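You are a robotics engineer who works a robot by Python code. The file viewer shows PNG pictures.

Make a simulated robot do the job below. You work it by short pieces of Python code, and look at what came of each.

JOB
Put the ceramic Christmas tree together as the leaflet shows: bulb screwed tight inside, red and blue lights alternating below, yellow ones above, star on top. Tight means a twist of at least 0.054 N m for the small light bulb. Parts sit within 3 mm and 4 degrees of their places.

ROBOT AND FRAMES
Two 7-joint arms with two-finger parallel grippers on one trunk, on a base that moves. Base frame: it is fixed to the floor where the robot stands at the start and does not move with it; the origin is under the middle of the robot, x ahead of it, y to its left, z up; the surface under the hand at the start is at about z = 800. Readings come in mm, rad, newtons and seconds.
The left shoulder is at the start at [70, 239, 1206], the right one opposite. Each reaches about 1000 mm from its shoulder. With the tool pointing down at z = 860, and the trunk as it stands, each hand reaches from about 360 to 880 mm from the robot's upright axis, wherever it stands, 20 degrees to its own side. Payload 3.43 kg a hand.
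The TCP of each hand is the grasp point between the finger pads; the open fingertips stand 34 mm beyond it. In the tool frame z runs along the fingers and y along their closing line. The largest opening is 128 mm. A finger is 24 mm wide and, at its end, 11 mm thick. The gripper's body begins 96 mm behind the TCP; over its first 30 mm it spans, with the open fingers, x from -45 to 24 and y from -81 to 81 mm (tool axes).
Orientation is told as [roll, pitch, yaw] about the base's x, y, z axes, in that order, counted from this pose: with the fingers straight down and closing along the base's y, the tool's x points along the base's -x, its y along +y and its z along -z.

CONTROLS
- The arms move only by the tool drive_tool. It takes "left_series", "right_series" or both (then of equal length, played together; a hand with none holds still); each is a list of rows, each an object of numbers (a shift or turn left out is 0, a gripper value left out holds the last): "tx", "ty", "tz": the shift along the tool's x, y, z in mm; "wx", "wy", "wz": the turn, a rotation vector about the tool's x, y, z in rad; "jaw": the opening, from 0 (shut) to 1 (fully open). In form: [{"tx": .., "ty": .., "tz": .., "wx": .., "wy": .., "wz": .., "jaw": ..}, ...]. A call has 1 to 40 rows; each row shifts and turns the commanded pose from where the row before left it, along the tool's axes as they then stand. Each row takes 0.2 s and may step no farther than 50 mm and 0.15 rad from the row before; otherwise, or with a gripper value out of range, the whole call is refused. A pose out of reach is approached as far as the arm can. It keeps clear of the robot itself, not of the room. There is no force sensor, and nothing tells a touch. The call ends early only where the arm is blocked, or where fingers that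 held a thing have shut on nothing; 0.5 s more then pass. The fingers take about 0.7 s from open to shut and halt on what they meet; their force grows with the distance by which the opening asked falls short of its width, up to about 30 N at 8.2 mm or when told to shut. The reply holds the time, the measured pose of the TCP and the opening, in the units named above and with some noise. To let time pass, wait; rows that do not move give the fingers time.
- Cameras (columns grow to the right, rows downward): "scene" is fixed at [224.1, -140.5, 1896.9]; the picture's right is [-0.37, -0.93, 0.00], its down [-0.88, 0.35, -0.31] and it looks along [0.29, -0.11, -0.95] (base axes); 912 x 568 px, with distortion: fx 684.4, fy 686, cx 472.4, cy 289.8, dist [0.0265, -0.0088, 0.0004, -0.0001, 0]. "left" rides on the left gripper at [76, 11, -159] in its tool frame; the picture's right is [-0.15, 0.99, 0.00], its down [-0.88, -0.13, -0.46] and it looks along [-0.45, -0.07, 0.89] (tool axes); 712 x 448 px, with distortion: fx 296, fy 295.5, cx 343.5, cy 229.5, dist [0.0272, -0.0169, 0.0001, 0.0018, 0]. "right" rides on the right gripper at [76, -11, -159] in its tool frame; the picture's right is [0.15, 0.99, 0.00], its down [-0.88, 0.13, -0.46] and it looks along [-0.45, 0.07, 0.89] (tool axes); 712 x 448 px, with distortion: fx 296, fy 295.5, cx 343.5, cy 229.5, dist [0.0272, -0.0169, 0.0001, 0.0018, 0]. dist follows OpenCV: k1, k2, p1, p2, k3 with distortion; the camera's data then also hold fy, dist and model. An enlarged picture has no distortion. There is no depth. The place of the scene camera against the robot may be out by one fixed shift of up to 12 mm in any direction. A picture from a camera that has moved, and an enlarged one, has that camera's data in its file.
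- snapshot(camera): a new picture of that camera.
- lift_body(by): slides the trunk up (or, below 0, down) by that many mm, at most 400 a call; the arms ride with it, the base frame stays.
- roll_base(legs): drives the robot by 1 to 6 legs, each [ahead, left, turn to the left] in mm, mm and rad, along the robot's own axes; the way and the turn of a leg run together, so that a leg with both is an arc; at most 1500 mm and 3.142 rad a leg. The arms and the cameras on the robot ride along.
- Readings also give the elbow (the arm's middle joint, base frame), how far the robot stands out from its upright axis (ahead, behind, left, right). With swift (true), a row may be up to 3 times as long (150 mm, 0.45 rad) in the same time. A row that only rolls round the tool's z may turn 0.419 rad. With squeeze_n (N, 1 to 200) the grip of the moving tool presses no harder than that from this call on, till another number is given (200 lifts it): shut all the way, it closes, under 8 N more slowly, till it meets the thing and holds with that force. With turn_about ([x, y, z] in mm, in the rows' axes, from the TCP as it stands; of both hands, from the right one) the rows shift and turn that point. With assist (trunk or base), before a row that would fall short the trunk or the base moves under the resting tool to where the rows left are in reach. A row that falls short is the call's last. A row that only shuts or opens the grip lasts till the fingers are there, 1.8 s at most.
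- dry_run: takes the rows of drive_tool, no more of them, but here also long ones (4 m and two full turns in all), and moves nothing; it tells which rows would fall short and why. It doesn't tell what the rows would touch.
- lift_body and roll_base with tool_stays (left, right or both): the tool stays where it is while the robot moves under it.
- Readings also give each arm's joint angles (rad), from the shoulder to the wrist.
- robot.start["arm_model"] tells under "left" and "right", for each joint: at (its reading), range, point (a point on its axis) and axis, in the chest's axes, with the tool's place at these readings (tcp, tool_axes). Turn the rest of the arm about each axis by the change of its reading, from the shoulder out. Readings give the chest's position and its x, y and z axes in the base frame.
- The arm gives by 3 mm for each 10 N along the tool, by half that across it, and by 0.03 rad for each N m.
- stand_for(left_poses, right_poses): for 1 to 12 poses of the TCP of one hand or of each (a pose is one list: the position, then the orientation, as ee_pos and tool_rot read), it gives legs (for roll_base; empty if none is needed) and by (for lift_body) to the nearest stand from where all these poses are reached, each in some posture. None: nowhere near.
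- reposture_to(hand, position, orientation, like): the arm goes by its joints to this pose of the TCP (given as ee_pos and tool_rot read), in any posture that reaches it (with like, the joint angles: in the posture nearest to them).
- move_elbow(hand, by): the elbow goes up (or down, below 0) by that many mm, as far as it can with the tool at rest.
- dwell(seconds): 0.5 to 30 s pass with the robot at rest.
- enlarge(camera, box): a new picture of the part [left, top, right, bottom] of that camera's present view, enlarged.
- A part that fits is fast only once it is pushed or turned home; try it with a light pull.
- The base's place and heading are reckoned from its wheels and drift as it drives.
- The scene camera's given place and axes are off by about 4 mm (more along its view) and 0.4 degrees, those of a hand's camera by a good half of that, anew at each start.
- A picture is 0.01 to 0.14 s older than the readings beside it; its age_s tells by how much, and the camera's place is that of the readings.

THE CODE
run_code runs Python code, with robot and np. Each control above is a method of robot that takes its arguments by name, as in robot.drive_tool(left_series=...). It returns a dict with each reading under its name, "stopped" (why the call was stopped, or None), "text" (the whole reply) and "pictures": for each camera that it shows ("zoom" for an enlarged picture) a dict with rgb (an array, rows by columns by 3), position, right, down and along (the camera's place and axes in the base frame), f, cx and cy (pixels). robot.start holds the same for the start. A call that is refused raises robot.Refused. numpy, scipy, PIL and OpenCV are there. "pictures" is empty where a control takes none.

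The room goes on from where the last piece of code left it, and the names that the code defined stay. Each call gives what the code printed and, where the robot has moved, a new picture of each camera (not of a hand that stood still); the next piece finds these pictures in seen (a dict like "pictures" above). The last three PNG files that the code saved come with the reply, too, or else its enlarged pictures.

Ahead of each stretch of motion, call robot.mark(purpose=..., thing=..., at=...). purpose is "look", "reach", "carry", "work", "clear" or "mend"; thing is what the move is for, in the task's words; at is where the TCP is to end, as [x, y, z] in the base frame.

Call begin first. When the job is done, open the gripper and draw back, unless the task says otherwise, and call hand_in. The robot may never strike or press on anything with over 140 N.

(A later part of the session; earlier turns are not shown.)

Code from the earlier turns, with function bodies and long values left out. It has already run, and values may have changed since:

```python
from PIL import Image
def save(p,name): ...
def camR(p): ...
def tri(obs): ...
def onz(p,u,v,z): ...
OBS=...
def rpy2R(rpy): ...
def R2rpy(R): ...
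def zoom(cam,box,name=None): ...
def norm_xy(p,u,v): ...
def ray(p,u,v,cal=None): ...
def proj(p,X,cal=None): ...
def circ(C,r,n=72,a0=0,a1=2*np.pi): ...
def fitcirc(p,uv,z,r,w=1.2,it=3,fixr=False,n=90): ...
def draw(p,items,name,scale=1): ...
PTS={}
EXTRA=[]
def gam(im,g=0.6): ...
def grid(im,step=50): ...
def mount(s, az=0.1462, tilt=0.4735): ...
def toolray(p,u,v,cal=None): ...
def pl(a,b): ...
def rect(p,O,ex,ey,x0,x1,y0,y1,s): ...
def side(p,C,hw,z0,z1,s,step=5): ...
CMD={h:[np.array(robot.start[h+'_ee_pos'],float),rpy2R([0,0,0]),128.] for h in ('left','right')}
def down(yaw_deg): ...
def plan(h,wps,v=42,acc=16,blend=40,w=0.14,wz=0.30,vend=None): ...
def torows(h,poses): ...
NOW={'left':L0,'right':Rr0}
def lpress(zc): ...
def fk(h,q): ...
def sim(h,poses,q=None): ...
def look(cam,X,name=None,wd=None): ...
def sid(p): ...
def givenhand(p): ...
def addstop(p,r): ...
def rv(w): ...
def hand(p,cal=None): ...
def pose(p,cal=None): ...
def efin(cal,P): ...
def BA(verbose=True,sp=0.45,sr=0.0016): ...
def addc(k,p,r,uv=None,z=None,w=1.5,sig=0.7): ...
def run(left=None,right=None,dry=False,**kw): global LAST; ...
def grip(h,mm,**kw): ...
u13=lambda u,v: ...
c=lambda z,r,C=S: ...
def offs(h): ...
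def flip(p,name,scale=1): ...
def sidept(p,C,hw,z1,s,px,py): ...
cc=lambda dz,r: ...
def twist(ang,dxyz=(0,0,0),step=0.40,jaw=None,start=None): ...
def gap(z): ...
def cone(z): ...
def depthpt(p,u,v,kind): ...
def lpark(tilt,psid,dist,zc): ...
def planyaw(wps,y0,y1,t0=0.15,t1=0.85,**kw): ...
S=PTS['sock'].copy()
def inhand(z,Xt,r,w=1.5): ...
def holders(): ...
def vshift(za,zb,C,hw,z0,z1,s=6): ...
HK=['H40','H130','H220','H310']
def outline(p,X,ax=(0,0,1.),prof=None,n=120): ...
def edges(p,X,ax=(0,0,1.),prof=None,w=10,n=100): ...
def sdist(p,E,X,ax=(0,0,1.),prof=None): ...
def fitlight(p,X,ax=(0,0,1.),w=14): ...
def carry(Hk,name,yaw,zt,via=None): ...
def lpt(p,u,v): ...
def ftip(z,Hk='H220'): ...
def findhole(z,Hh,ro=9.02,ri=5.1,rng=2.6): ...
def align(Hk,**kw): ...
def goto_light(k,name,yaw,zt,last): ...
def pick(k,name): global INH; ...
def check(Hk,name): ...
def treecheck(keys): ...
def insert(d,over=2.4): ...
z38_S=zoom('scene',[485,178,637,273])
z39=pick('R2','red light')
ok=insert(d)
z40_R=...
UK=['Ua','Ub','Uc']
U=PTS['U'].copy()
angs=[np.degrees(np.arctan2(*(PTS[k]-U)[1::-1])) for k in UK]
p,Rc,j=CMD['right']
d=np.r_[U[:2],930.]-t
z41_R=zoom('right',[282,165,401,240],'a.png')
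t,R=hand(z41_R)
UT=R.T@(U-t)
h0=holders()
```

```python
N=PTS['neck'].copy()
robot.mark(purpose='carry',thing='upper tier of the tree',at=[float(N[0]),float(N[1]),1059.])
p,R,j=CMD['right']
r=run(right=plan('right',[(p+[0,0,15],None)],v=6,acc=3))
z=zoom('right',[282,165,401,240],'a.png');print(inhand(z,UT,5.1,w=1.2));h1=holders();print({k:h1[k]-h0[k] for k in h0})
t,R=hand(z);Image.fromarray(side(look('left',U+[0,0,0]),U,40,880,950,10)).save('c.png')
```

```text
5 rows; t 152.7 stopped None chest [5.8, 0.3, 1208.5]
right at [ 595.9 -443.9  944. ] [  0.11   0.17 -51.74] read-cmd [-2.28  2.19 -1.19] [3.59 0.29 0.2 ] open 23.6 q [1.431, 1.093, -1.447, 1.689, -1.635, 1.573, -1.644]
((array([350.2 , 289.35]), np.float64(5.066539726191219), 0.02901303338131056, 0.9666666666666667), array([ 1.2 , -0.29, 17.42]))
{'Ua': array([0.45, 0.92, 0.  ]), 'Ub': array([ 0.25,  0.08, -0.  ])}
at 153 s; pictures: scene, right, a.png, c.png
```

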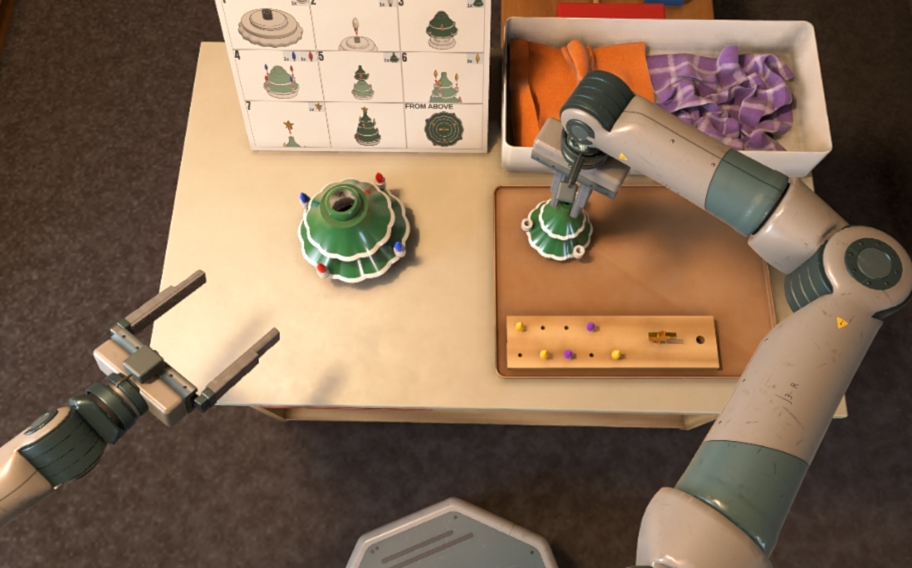

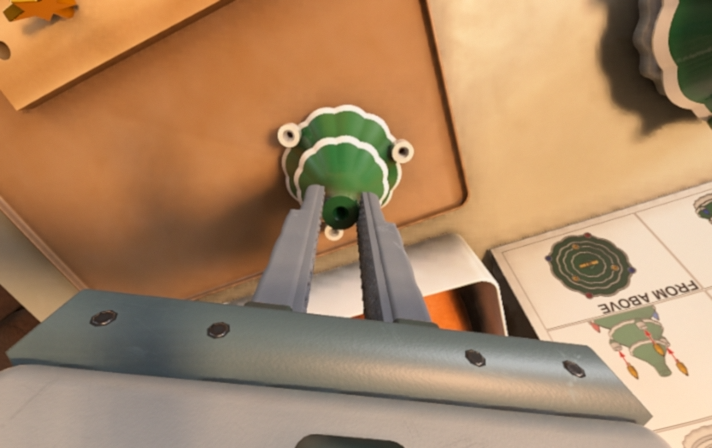

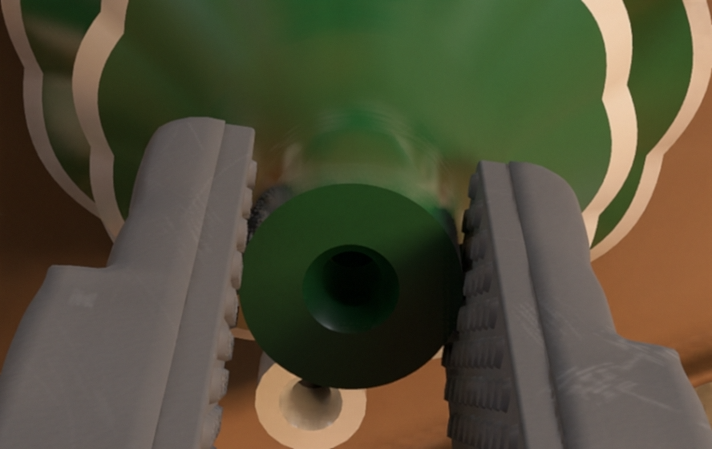

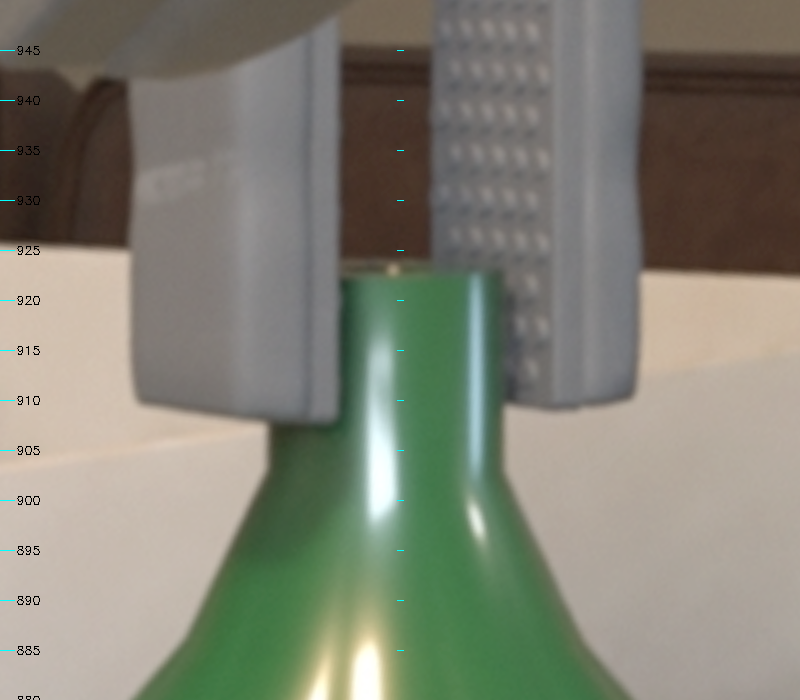

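```python
r=robot.dwell(seconds=0.6);LAST=r
for h in ('left','right'):
    p=dict(robot.snapshot(camera=h)['pictures'][h]);p['cam']=h;addstop(p,r);NOW[h]=p
UT=np.array([0.1,-0.1,20.]);HT={k:h1[k]+[-0.4,0,2.5] for k in h1}
z=zoom('right',[282,165,401,240]);q,x=inhand(z,UT,5.1,w=1.2);print(q,x);h1=holders();print(h1)
assert abs(q[0][1]-289.35)<0.8
v=h1['Ub']-h1['Ua'];rel=np.degrees(np.arctan2(v[0],v[1]));print('Uc angle minus hand yaw',rel,np.linalg.norm(v))
yaw=-80.22-rel+0.1
p,R,j=CMD['right'];OT=np.array([-1.7,2.4,-0.9])
path=plan('right',[([p[0],p[1],1108],None),(np.array([N[0],N[1],1112])-OT,down(yaw)),(np.array([N[0],N[1],1089])-OT,None)],blend=[105,18],v=36,acc=7,vend=5)
for q in path: print(q[0],round(q[0][2]-131),round(np.linalg.norm((q[0]-N)[:2])))
r=run(right=path,dry=True);assert r['text'].startswith('every row')
r=run(right=path)
z=zoom('right',[282,165,401,240]);print(inhand(z,UT,5.1,w=1.2));h2=holders();print({k:h2[k]-h1[k] for k in h1})
z42_L=look('left',N+[0,0,15]);Image.fromarray(side(z42_L,N,72,920,1010,7)).save('a.png')
z42_S=look('scene',N+[0,0,30],'b.png')
```

```text
(array([350.23, 289.31]), np.float64(5.143718038854602), 0.014998049181611961, 0.9666666666666667) [ 0.08 -0.15 20.  ]
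{'Ua': array([ 27.66, -48.26, 100.6 ]), 'Ub': array([ 27.97,  48.46, 100.97])}
Uc angle minus hand yaw 0.18211927330063885 96.7297543048261
[ 598.18 -446.09  949.15] 818 346
[ 598.18 -446.09  959.76] 829 346
[ 598.18 -446.09  977.05] 846 346
[ 598.18 -446.09 1001.02] 870 346
[ 598.95 -443.98 1031.55] 901 344
[ 602.74 -433.59 1064.65] 934 332
[ 610.67 -411.91 1090.76] 960 309
[ 621.62 -381.93 1105.05] 974 277
[ 633.56 -349.23 1109.46] 978 243
[ 645.63 -316.21 1109.97] 979 208
[ 657.69 -283.19 1110.47] 979 172
[ 669.76 -250.16 1110.97] 980 137
[ 681.73 -217.39 1111.47] 980 102
[ 692.41 -188.14 1111.91] 981 71
[ 701.47 -163.36 1112.29] 981 45
[ 708.88 -143.06 1112.59] 982 23
[ 714.09 -128.81 1109.82] 979 8
[ 716.13 -123.22 1099.72] 969 3
[ 716.26 -122.87 1092.44] 961 3
[ 716.26 -122.87 1089.9 ] 959 3
20 rows every row is in reach
20 rows; t 158.4 stopped None chest [5.1, -0.2, 1208.7]
right at [ 713.5 -119.9 1089.4] [ -0.23  -0.06 -79.98] read-cmd [-2.76  2.97 -0.5 ] [-1.67  3.77  5.53] open 23.6 q [1.717, 0.361, -1.497, 1.248, -1.48, 1.733, -0.845]
((array([350.28, 289.24]), np.float64(5.151703576353368), 0.026727205078889593, 1.0), array([ 0.08, -0.14, 20.  ]))
{'Ua': array([-0.  , -0.06,  0.  ]), 'Ub': array([ 0.  , -0.09, -0.  ])}
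at 158 s; pictures: scene, right, a.png, b.png
```

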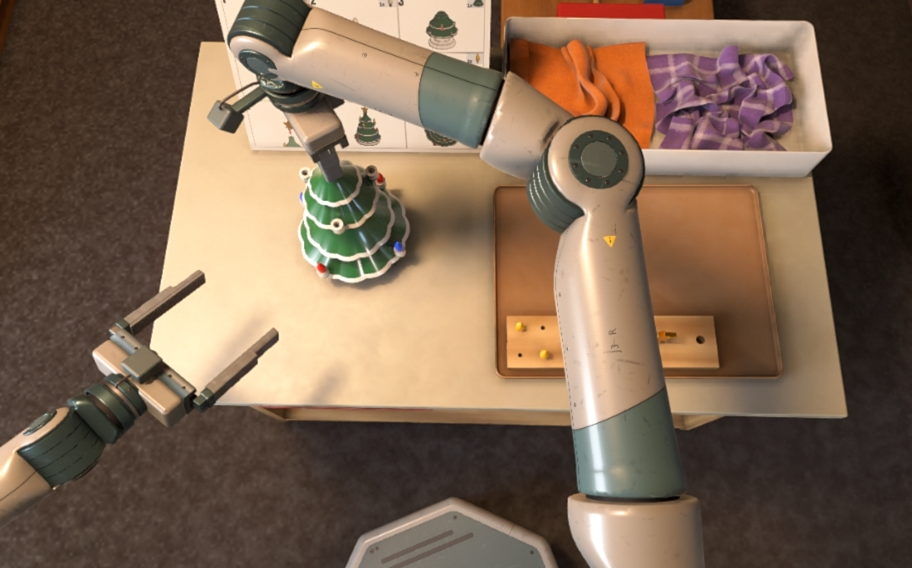

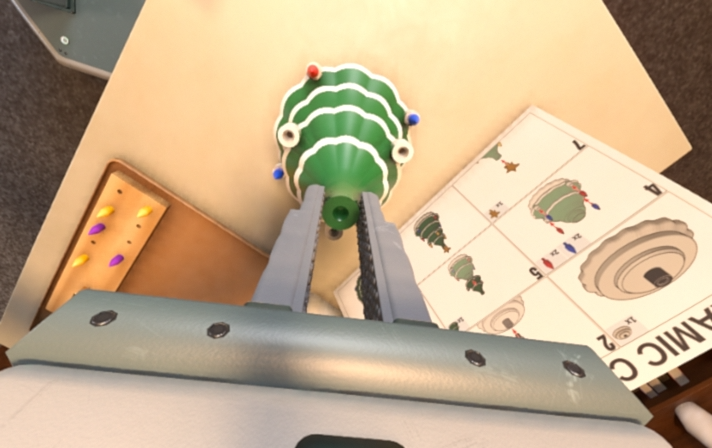

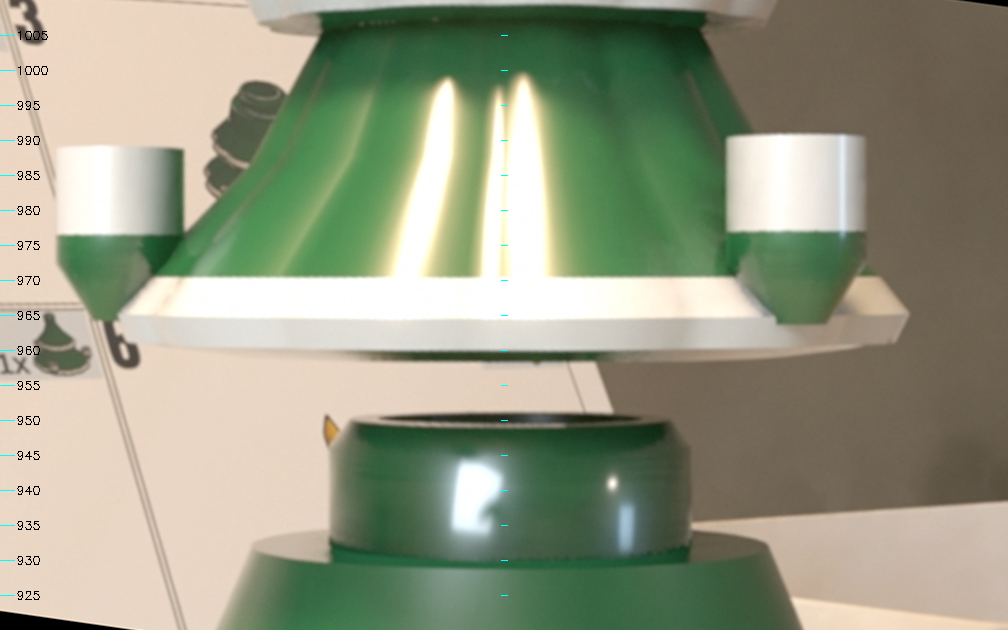

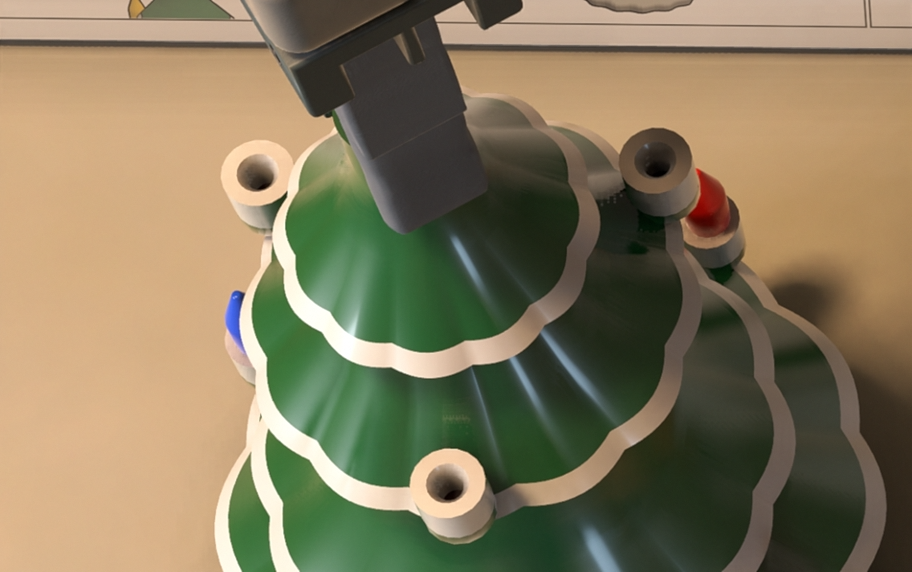

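```python
YK={'Y40':39.78,'Y160':159.78,'Y280':-80.22};Ys=[]
for k,a in YK.items():
    X=np.array([N[0]+55.9*np.cos(np.radians(a)),N[1]+55.9*np.sin(np.radians(a)),988.8]);q=fitcirc(z42_S,proj(z42_S,X),X[2],9.05,w=2.2,it=4);Ys.append(onz(z42_S,*q[0],X[2]));print(k,Ys[-1]-X,q[1:])
C=np.mean(Ys,0);da=np.mean([np.degrees(np.arctan2(*(Y-C)[1::-1]))-a for Y,a in zip(Ys,YK.values())]);print('centre off',C-N,'turn off',da)
d=(N-C)*[1,1,0];assert np.linalg.norm(d)<3 and abs(da)<2
p,R,j=CMD['right'];Rn=rv([0,0,-np.radians(da)])@R
r=run(right=plan('right',[(p+d+[0,0,-8],Rn),(p+d+[0,0,-32],None)],v=6,acc=3,vend=1.2,blend=4))
z43_L=look('left',N+[0,0,5]);Image.fromarray(side(z43_L,N,72,910,1000,7)).save('a.png')
z=zoom('right',[282,165,401,240]);print(inhand(z,UT,5.1,w=1.2))
```

```text
Y40 [-0.76 -0.54  0.  ] (np.float64(9.009471207859967), 0.046612186269586076, 0.8111111111111111)
Y160 [-0.55 -1.35  0.  ] (np.float64(9.054532419452457), 0.04990493596745171, 0.9777777777777777)
Y280 [-0.02 -0.78  0.  ] (np.float64(8.908087228535704), 0.06681591521557628, 0.9777777777777777)
centre off [-0.44 -0.89 38.7 ] turn off 0.4733247521626467
9 rows; t 160.4 stopped None chest [4.5, 0.2, 1209.9]
right at [ 715.5 -120.3 1062.6] [ -0.29   0.11 -80.62] read-cmd [-1.2   1.68  4.7 ] [1.17 5.26 2.8 ] open 23.6 q [1.679, 0.37, -1.508, 1.265, -1.504, 1.696, -0.831]
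((array([350.3 , 289.24]), np.float64(5.150634945665478), 0.002227212947206958, 1.0), array([ 0.09, -0.14, 20.  ]))
at 160 s; pictures: scene, right, a.png
```

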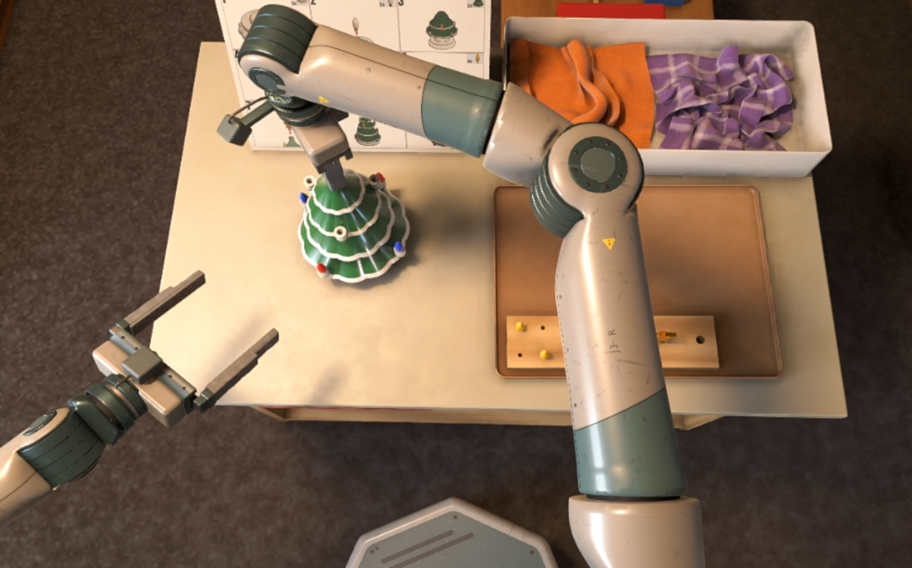

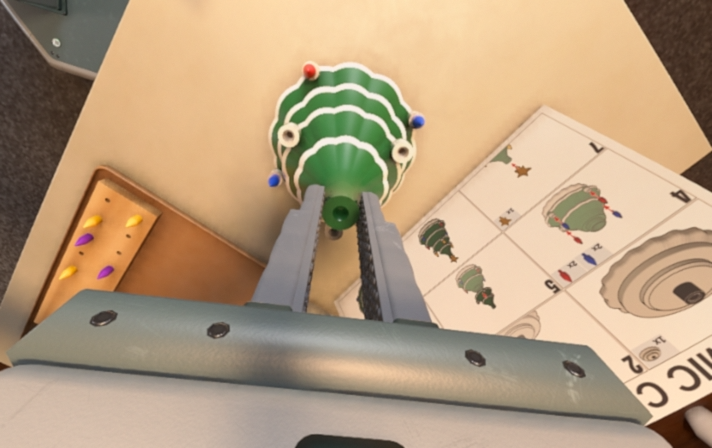

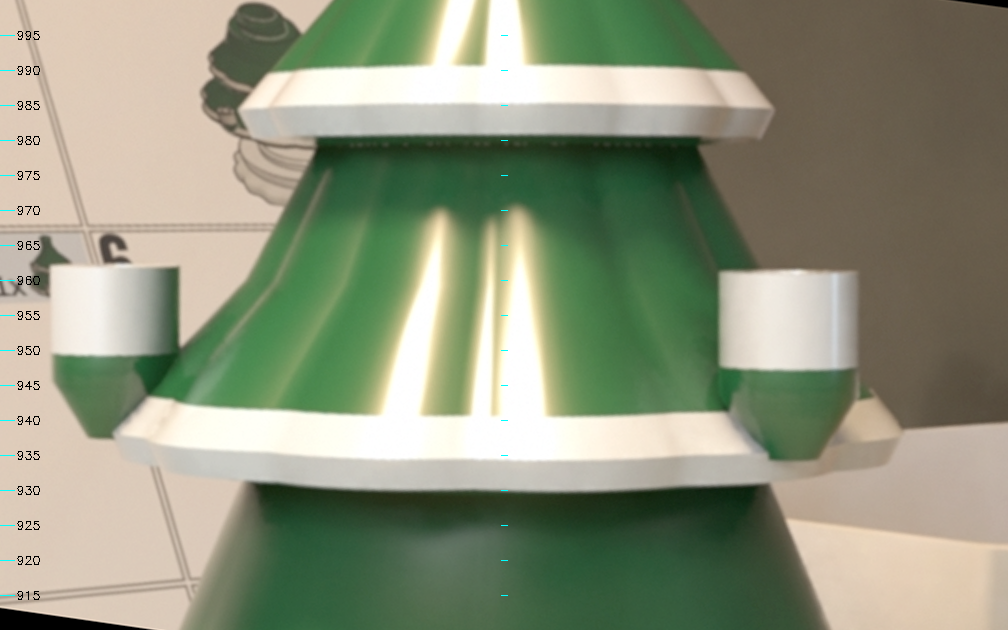

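```python
robot.mark(purpose='clear',thing='upper tier of the tree',at=hand(NOW['right'])[0].tolist())
r=grip('right',42)
for k,a in YK.items():
    PTS[k]=np.array([N[0]+55.9*np.cos(np.radians(a)),N[1]+55.9*np.sin(np.radians(a)),962.1]);OBS[k]=[]
    addc(k,look('right',PTS[k]),9.05,w=2.2)
PTS['top']=np.array([N[0],N[1],1042.9]);OBS['top']=[];addc('top',look('right',PTS['top']),12,w=2)
Lp=PTS['Y1'];p,R,j=CMD['right'];OT=np.array([-1.7,2.5,-0.9])
robot.mark(purpose='reach',thing='yellow light',at=[float(Lp[0]),float(Lp[1]),857.])
path=plan('right',[([p[0],p[1],1110],None),([p[0]-60,p[1]-46,1105],down(-68),38),(np.array([Lp[0],Lp[1],965])-OT,down(-20.22),26),(np.array([Lp[0],Lp[1],888])-OT,None)],blend=[22,39,65],acc=12,vend=8)
r=run(right=path,dry=True);assert r['text'].startswith('every row')
r=run(right=path)
z44_S=look('scene',N+[0,0,0],'b.png',wd=190)
for k in YK: addc(k,z44_S,9.05,w=2)
addc('top',z44_S,12,w=2)
YL=list(YK)
EXTRA.append(lambda cal,P:np.r_[(np.array([P[k][2] for k in YL])-P['neck'][2]-12.0)/0.25,(P['top'][2]-P['Y40'][2]-80.8)/0.2,(sum(P[k] for k in YL)/3-P['top'])[:2]/0.2])
BA(YL+['top','neck'],sp=0.7,sr=0.002)
print([np.degrees(np.arctan2(*(PTS[k]-PTS['top'])[1::-1])) for k in YL])
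look('right',PTS['Y1']+[0,0,-12],'a.png')
```

```text
1 rows; t 161.2 stopped None chest [4.3, 0.8, 1208.5]
right at [ 714.7 -121.  1057.7] [ -0.29   0.11 -80.62] read-cmd [-2.    0.98 -0.2 ] [1.17 5.26 2.8 ] open 41.2 q [1.674, 0.372, -1.51, 1.272, -1.506, 1.691, -0.827]
circle Y40 right [352.04 228.87] r 8.95 0.03 0.96
circle Y160 right [355.58 229.7 ] r 8.97 0.03 0.99
circle Y280 right [353.15 225.99] r 8.92 0.06 0.68
circle top right [355.29 230.51] r 11.92 0.02 0.91
17 rows every row is in reach
17 rows; t 165.8 stopped None chest [4.6, 0.4, 1209.3]
right at [ 462.  -313.8  887.8] [  0.     0.17 -20.23] read-cmd [-1.44  2.43 -1.1 ] [ 1.04  2.82 -0.09] open 27.4 q [1.375, 1.094, -1.592, 2.232, -1.765, 1.471, -1.641]
circle Y40 scene [298.22 190.73] r 9.03 0.06 0.77
circle Y160 scene [444.46 434.9 ] r 9.12 0.05 0.91
circle Y280 scene [608.5  183.81] r 9.09 0.08 0.96
circle top scene [399.93 145.13] r 11.9 0.06 1.0
scene [-5.86  1.95  5.41] [ 0.11  0.13 -0.04] sd [1.33 1.49 0.99]
left [ 0.51 -0.94 -1.23] [ 0.12 -0.04  0.06] sd [0.37 0.4  0.57]
right [ 1.67 -2.47  5.41] [ 0.18 -0.03  0.07] sd [0.25 0.3  0.53]
fin [-0.1   0.06 -0.2 ] [-0. -0.  0.] sd [0.09 0.15 0.38]
 stop left 79.1 -read [ 0.16 -0.82 -1.01] [ 0.18  0.56 -1.3 ] -given [ 1.36 -0.47 -0.99] [ 0.16  2.69 -0.45]
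 stop right 83.5 -read [ 0.24 -1.04  0.2 ] [-0.58 -0.5  -0.91] -given [ 1.47 -2.52 -1.58] [-0.11 -1.09 -0.  ]
 stop right 85.4 -read [-0.42  0.22  0.1 ] [0.09 0.13 0.06] -given [ 2.31 -1.77 -0.64] [-0.29  1.89 -0.26]
 stop right 93.2 -read [-0.37 -0.1  -0.29] [-0.19  0.25  1.58] -given [-0.52 -1.24 -0.62] [0.38 0.68 0.21]
 stop right 148.8 -read [-0.59  0.26 -0.49] [-0.73  0.61  0.85] -given [ 2.48 -2.6  -0.33] [ 0.65  0.13 -1.17]
 stop right 161.2 -read [-0.24 -0.01  0.37] [-0.23 -0.52  0.59] -given [ 1.93 -1.52 -0.28] [ 1.18  1.35 -1.03]
neck [ 714.65 -120.46  949.91] sd [0.32 0.32 0.63] [0.2, 0.6]
Y40 [757.26 -85.77 961.9 ] sd [0.41 0.37 0.67] [0.2, 0.4]
Y160 [ 661.88 -102.07  961.9 ] sd [0.35 0.34 0.66] [0.0, 0.1]
Y280 [ 723.65 -176.44  961.88] sd [0.37 0.36 0.66] [0.2, 0.3]
top [ 714.29 -121.42 1042.67] sd [0.37 0.35 0.68] [0.1, 0.3]
cost 58.6 219
[np.float64(39.67965384074018), np.float64(159.7295826436223), np.float64(-80.34164104613667)]
at 166 s; pictures: scene, right, b.png, a.png
```

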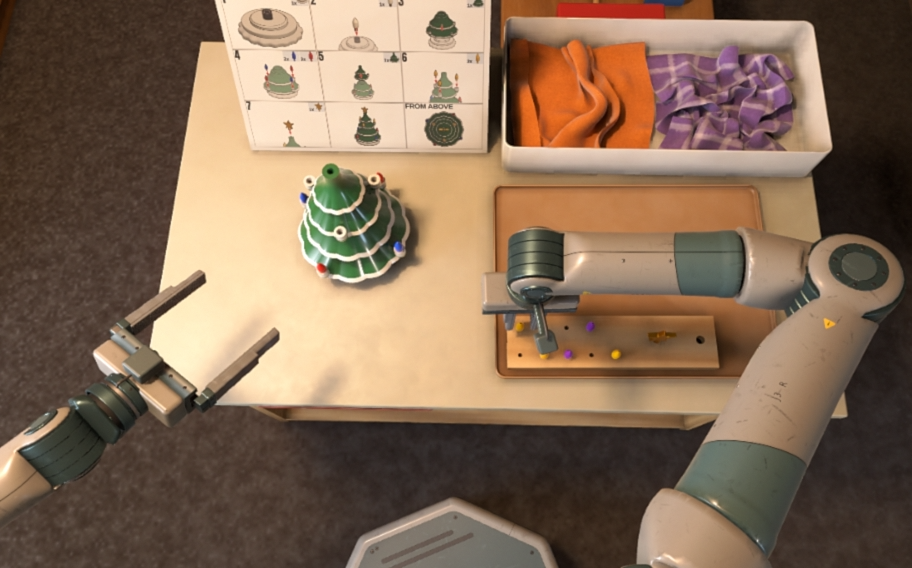

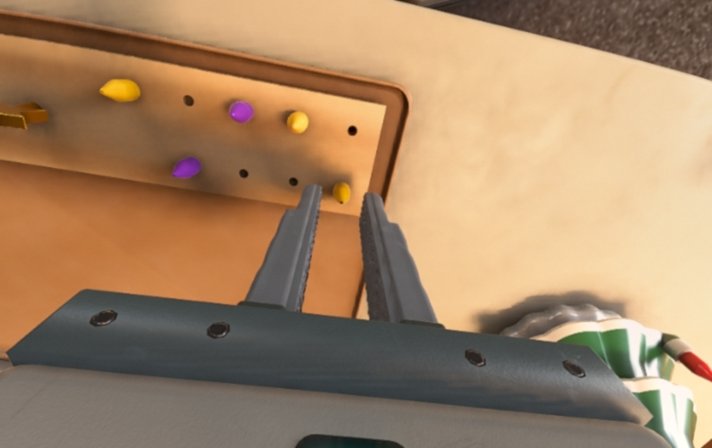

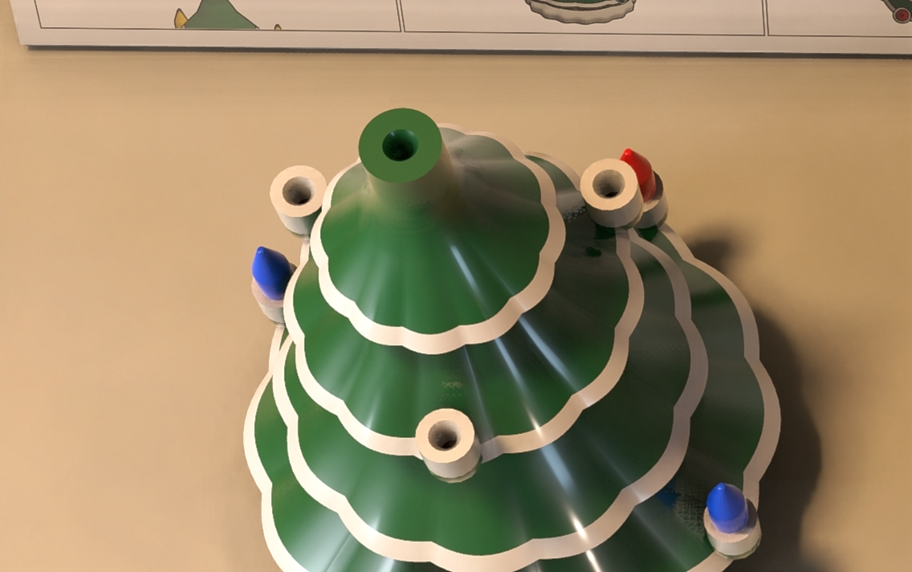

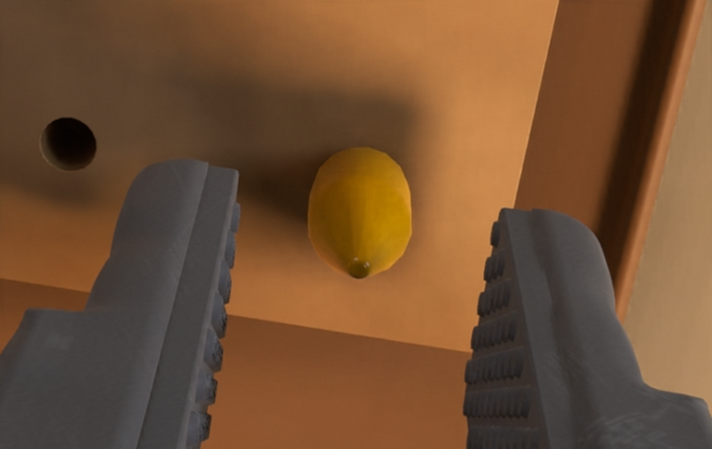

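```python
def clearance(path,below):
    """least sideways gap between fingers (with load) and the tree's outline"""
    zs=[800,889,890,935,936,990,991,1010,1025,1043,1044];rs=[100,100,68,40,66,66,36,21,13,13,-1e3];best=1e9
    P=np.array([q[0] for q in path]);P=np.stack([np.interp(np.arange(0,len(P)-1,.1),np.arange(len(P)),P[:,i]) for i in range(3)],1)
    r=np.linalg.norm(P[:,:2]-N[:2],axis=1);e=P[-1] if r[-1]<r[0] else P[0];m=np.linalg.norm((P-e)[:,:2],axis=1)>2
    O=np.stack([np.interp(np.arange(800,1044),zs,rs),np.arange(800,1044)],1)
    return min(np.hypot(np.maximum(a-21-O[:,0],0),np.maximum(z-below-O[:,1],0)).min() for a,z in zip(r[m],P[m,2]))
def carry2(Hk,name,yaw,zt,back=75,pre=19):
    Hh=PTS[Hk];p,Rc,j=CMD['right'];Rg=down(yaw);G=Hh-Rg@INH;u=(G-p)*[1,1,0];u/=np.linalg.norm(u)
    robot.mark(purpose='carry',thing=name,at=G.tolist())
    wps=[(p+[0,0,85],None),(np.r_[G[:2],zt]-OT-back*u,Rg),(np.r_[G[:2],zt]-OT,Rg),(G+[0,0,pre]-OT,None)]
    path=plan('right',wps,blend=[48,back/2,min(30,zt-G[2]-pre-6)],acc=10,vend=6);c=clearance(path,49);print('clearance',c);assert c>12
    r=run(right=path,dry=True);assert r['text'].startswith('every row')
    return run(right=path)
def goto2(Lp,name,yaw,zt,last,back=75,zpre=888,jaw=26):
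    p,R,j=CMD['right'];u=(Lp-p)*[1,1,0];u/=np.linalg.norm(u)
    robot.mark(purpose='clear',thing=last,at=hand(NOW['right'])[0].tolist())
    grip('right',jaw)
    robot.mark(purpose='reach',thing=name,at=[float(Lp[0]),float(Lp[1]),zpre-31.])
    path=plan('right',[([p[0],p[1],zt],None),(np.r_[p[:2],zt]+back*u,None),(np.array([Lp[0],Lp[1],zpre+55])-OT,down(yaw)),(np.array([Lp[0],Lp[1],zpre])-OT,None)],blend=[28,back/2,45],acc=12,vend=8);c=clearance(path,34);print('clearance',c);assert c>12
    r=run(right=path,dry=True);assert r['text'].startswith('every row')
    return run(right=path)
z45=pick('Y1','yellow light');save(z45,'c.png')
OT=np.array([-2.2,2.6,-0.8])
r=carry2('Y160','yellow light',-20.25,1068)
d=align('Y160');check('Y160','b.png')
```

```text
light [ 462.41 -313.53  820.5 ] 0.73 hand [ 462.  -313.8  887.8]
5 rows; t 167.3 stopped None chest [4.5, 0.4, 1209.3]
right at [ 462.3 -314.8  857.2] [  0.     0.17 -20.23] read-cmd [-1.55  1.16 -1.4 ] [ 1.04  2.82 -0.09] open 27.4 q [1.319, 1.084, -1.613, 2.206, -1.826, 1.429, -1.646]
in tool [ 0.98  0.35 36.7 ] 0.69
1 rows; t 168.4 stopped None chest [4.4, 0.4, 1209.3]
right at [ 462.5 -313.2  856.8] [  0.     0.29 -20.23] read-cmd [-1.35  2.76 -1.8 ] [ 1.73  4.69 -0.09] open 11.6 q [1.319, 1.082, -1.611, 2.204, -1.822, 1.429, -1.646]
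held [ 0.74 -0.15 36.7 ] 0.56
clearance 3.1448351012389137
Traceback (most recent call last):
  File "code73", line 26, in <module>
    r=carry2('Y160','yellow light',-20.25,1068)
  File "code73", line 13, in carry2
    path=plan('right',wps,blend=[48,back/2,min(30,zt-G[2]-pre-6)],acc=10,vend=6);c=clearance(path,49);print('clearance',c);assert c>12
                                                                                                                                  ^^^^
AssertionError
at 168 s; pictures: scene, right, c.png
```

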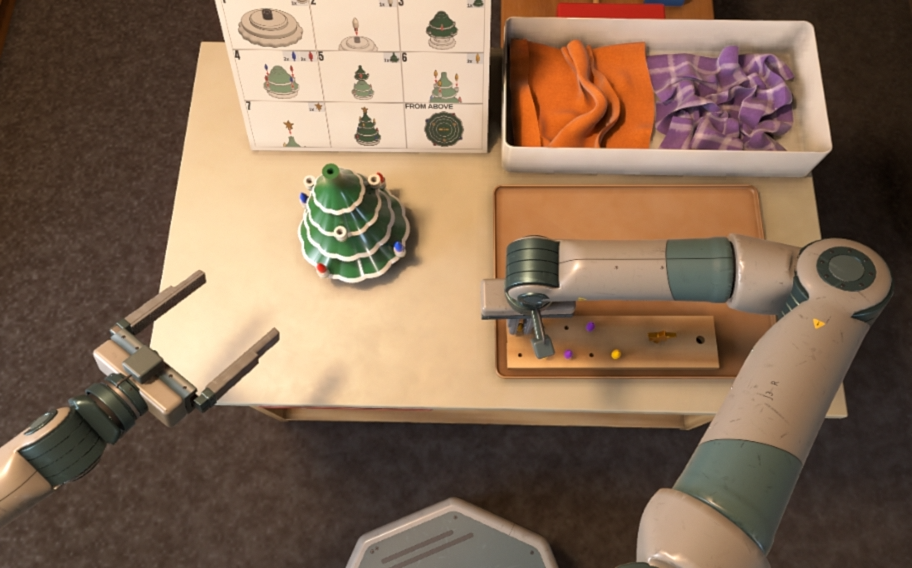

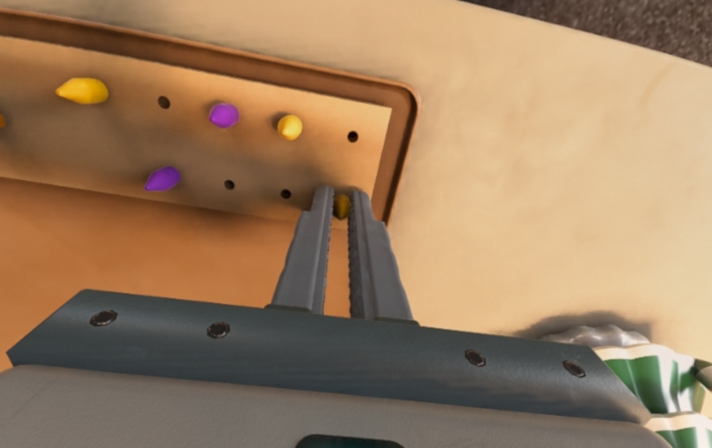

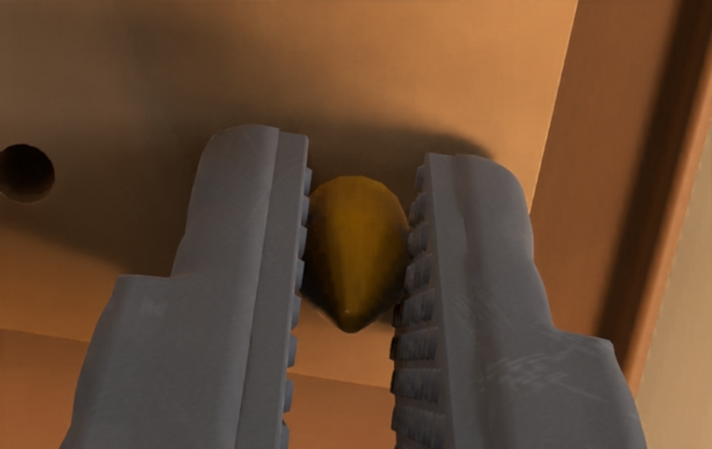

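```python
def clearance(path,below):
    zs=[800,889,890,935,936,990,991,1010,1025,1043];rs=[100,100,68,40,66,66,36,21,13,13]
    P=np.array([CMD['right'][0]]+[q[0] for q in path]);P=np.stack([np.interp(np.arange(0,len(P)-.99,.1),np.arange(len(P)),P[:,i]) for i in range(3)],1)
    r=np.linalg.norm(P[:,:2]-N[:2],axis=1);e=P[-1] if r[-1]<r[0] else P[0];m=np.linalg.norm((P-e)[:,:2],axis=1)>12
    O=np.stack([np.interp(np.arange(800,1044),zs,rs),np.arange(800,1044)],1)
    return min(np.hypot(np.maximum(a-21-O[:,0],0),np.maximum(z-below-O[:,1],0)).min() for a,z in zip(r[m],P[m,2]))
r=carry2('Y160','yellow light',-20.25,1068)
d=align('Y160');check('Y160','b.png')
```

```text
clearance 16.858552661893256
16 rows every row is in reach
16 rows; t 172.5 stopped None chest [5.5, 0.3, 1211.3]
right at [ 662.1 -102.2 1016.6] [  0.     0.29 -20.23] read-cmd [-2.68  2.72 -1.8 ] [1.73 4.69 0.43] open 11.6 q [1.604, 0.421, -1.499, 1.508, -1.546, 1.656, -1.7]
light moved in hand [ 0.01 -0.15  0.  ] 0.7 hole-model [-1.   0.3  0. ] hole-light [ -0.35   0.11 -18.  ]
at 173 s; pictures: scene, right, a.png, b.png
```

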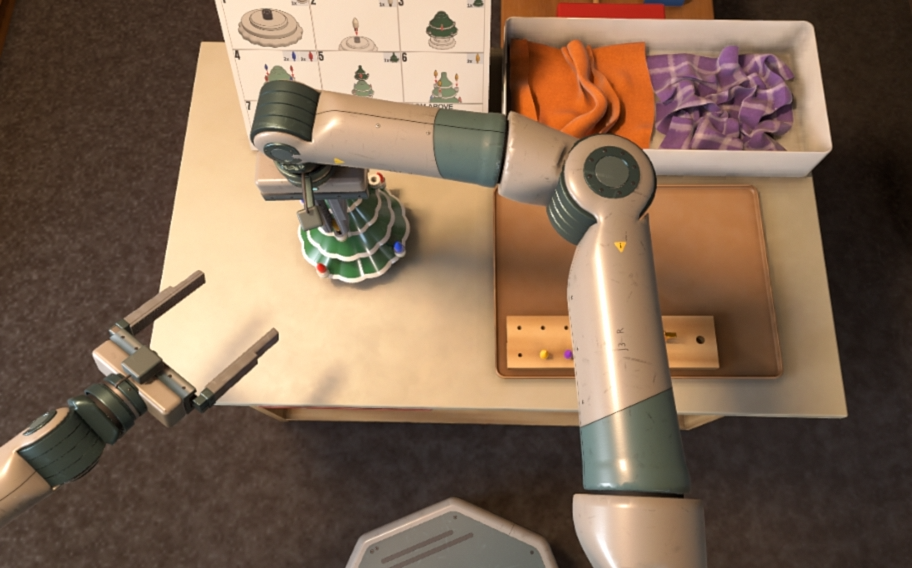

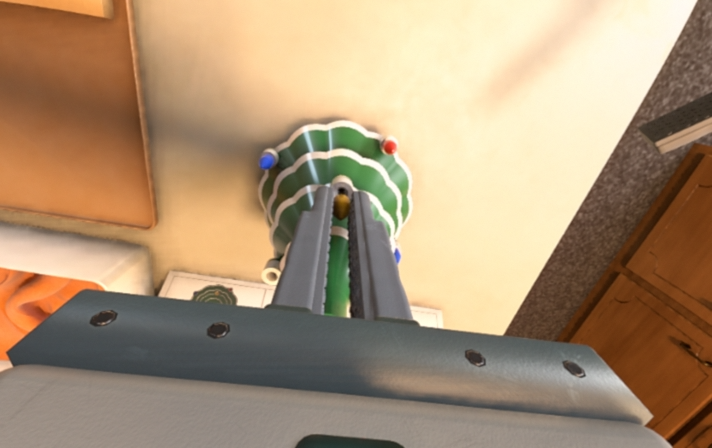

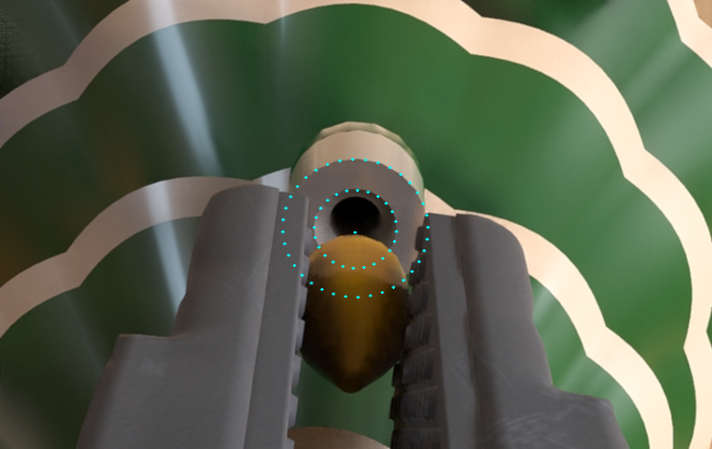

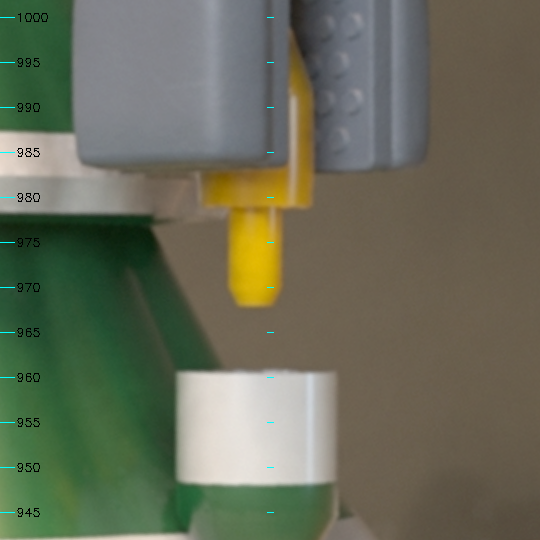

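```python
d[2]=-18.3;d[:2]=[-0.2,0.1]
ok=insert(d,over=1.4);check('Y160','b.png')
if ok:
    OT=np.array([-1.6,2.5,-0.9])
    r=goto2(PTS['Y2'],'yellow light',-80.3,1066,'yellow light')
    check('Y160','c.png');look('right',PTS['Y2']+[0,0,-12],'a.png');treecheck(['Y40','Y280'])
```

```text
7 rows; t 174.3 stopped None chest [5.3, 0.3, 1211.4]
right at [ 662.8 -102.2 1000. ] [  0.     0.17 -20.23] read-cmd [-1.78  2.62  1.3 ] [1.04 2.81 0.43] open 11.6 q [1.578, 0.426, -1.51, 1.517, -1.569, 1.634, -1.698]
went -16.6 expected -18.3
1 rows; t 174.8 stopped None chest [5.6, 0.2, 1211.3]
right at [ 663.6 -104.2  997.9] [ -0.06   0.29 -20.23] read-cmd [-0.98  0.62 -0.8 ] [0.79 5.04 0.43] open 25.6 q [1.578, 0.426, -1.51, 1.511, -1.569, 1.634, -1.702]
clearance 22.054617169464983
17 rows every row is in reach
17 rows; t 179.5 stopped None chest [3.7, -1.2, 1209.4]
right at [ 406.6 -333.3  888.8] [  0.06   0.06 -80.27] read-cmd [-0.91  1.69 -0.1 ] [ 1.15 -0.82  0.5 ] open 25.6 q [1.367, 1.213, -1.62, 2.379, -1.796, 1.457, -0.562]
[('Y40', array([-0.56,  0.4 ]), 0.81), ('Y280', array([ 1.1 , -0.36]), 0.96)]
at 180 s; pictures: scene, right, b.png, c.png, a.png
```

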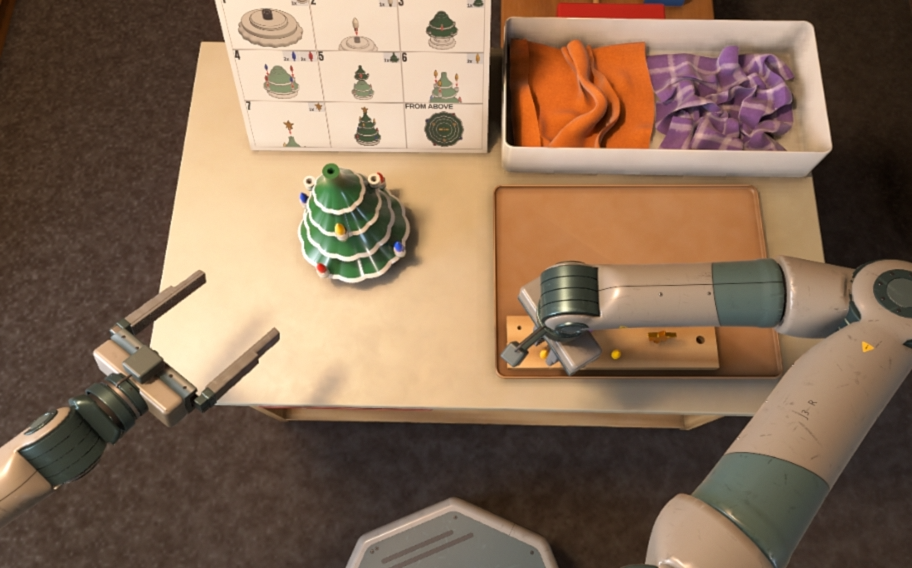

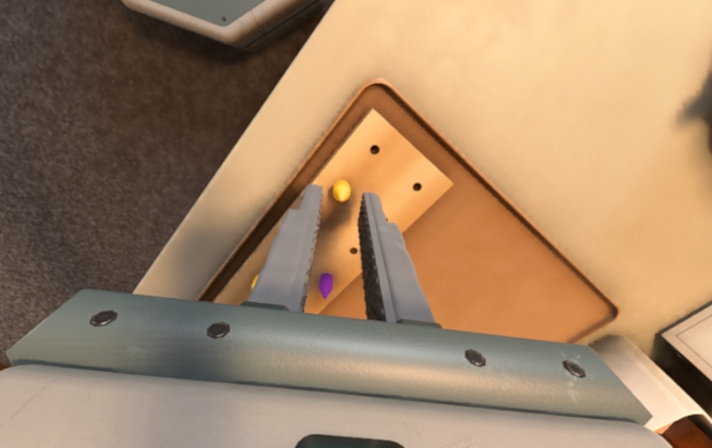

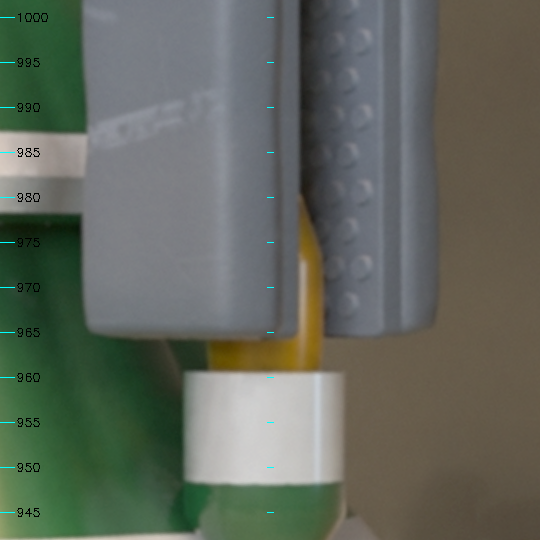

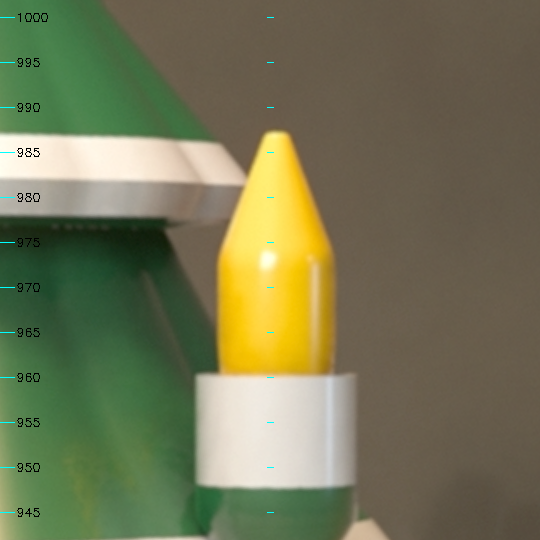

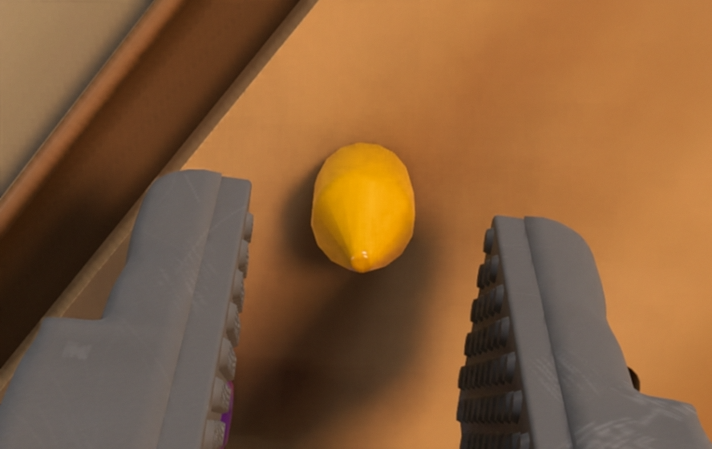

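```python
def update(keys):
    z=look('scene',N+[0,0,30],wd=152)
    for k in keys:
        q=fitcirc(z,proj(z,PTS[k]),PTS[k][2],12 if k=='top' else 9.05,w=2.2,it=4);X=onz(z,*q[0],PTS[k][2]);print(k,X,X-PTS[k],round(q[3],2));assert q[3]>0.6;PTS[k]=X
    print('angles',[round(np.degrees(np.arctan2(*(PTS[k]-PTS['top'])[1::-1])),2) for k in keys if k!='top'])
update(['Y40','Y280','top'])
z46=pick('Y2','yellow light');save(z46,'c.png')
OT=np.array([-2.2,2.6,-0.8])
r=carry2('Y280','yellow light',-79.6,1068)
d=align('Y280');look('scene',PTS['Y280'],'b.png')
```

```text
Y40 [756.7  -85.38 961.9 ] [-0.56  0.39  0.  ] 0.83
Y280 [ 724.78 -176.87  961.88] [ 1.13 -0.43  0.  ] 0.98
top [ 714.31 -121.9  1042.67] [ 0.02 -0.48  0.  ] 1.0
angles [np.float64(40.75), np.float64(-79.22)]
light [ 406.67 -332.32  820.5 ] 0.85 hand [ 406.6 -333.3  888.8]
5 rows; t 180.9 stopped None chest [3.6, -1.2, 1209.4]
right at [ 405.8 -331.9  856.2] [  0.06   0.06 -80.27] read-cmd [-1.78  2.11 -1.4 ] [ 1.15 -0.82  0.5 ] open 25.6 q [1.3, 1.197, -1.646, 2.354, -1.874, 1.412, -0.557]
in tool [-0.    0.27 35.7 ] 0.85
1 rows; t 182.0 stopped None chest [3.6, -1.1, 1209.4]
right at [ 405.9 -331.7  856.4] [ -0.06   0.06 -80.27] read-cmd [-1.68  2.31 -1.2 ] [0.82 1.15 0.5 ] open 11.7 q [1.3, 1.197, -1.644, 2.353, -1.871, 1.412, -0.559]
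held [-0.13 -0.2  35.7 ] 0.64
clearance 19.786579004907576
18 rows every row is in reach
18 rows; t 186.6 stopped None chest [4.7, 1.5, 1210.1]
right at [ 725.1 -175.9 1016.6] [ -0.23  -0.17 -79.76] read-cmd [-1.85  3.44 -0.78] [-3.67  3.4  -2.72] open 11.8 q [1.602, 0.459, -1.497, 1.281, -1.571, 1.663, -0.929]
light moved in hand [ 0.08 -0.01 -0.  ] 0.5 hole-model [0.7 1.4 0. ] hole-light [  0.48   0.69 -19.02]
at 187 s; pictures: scene, right, c.png, a.png, b.png
```

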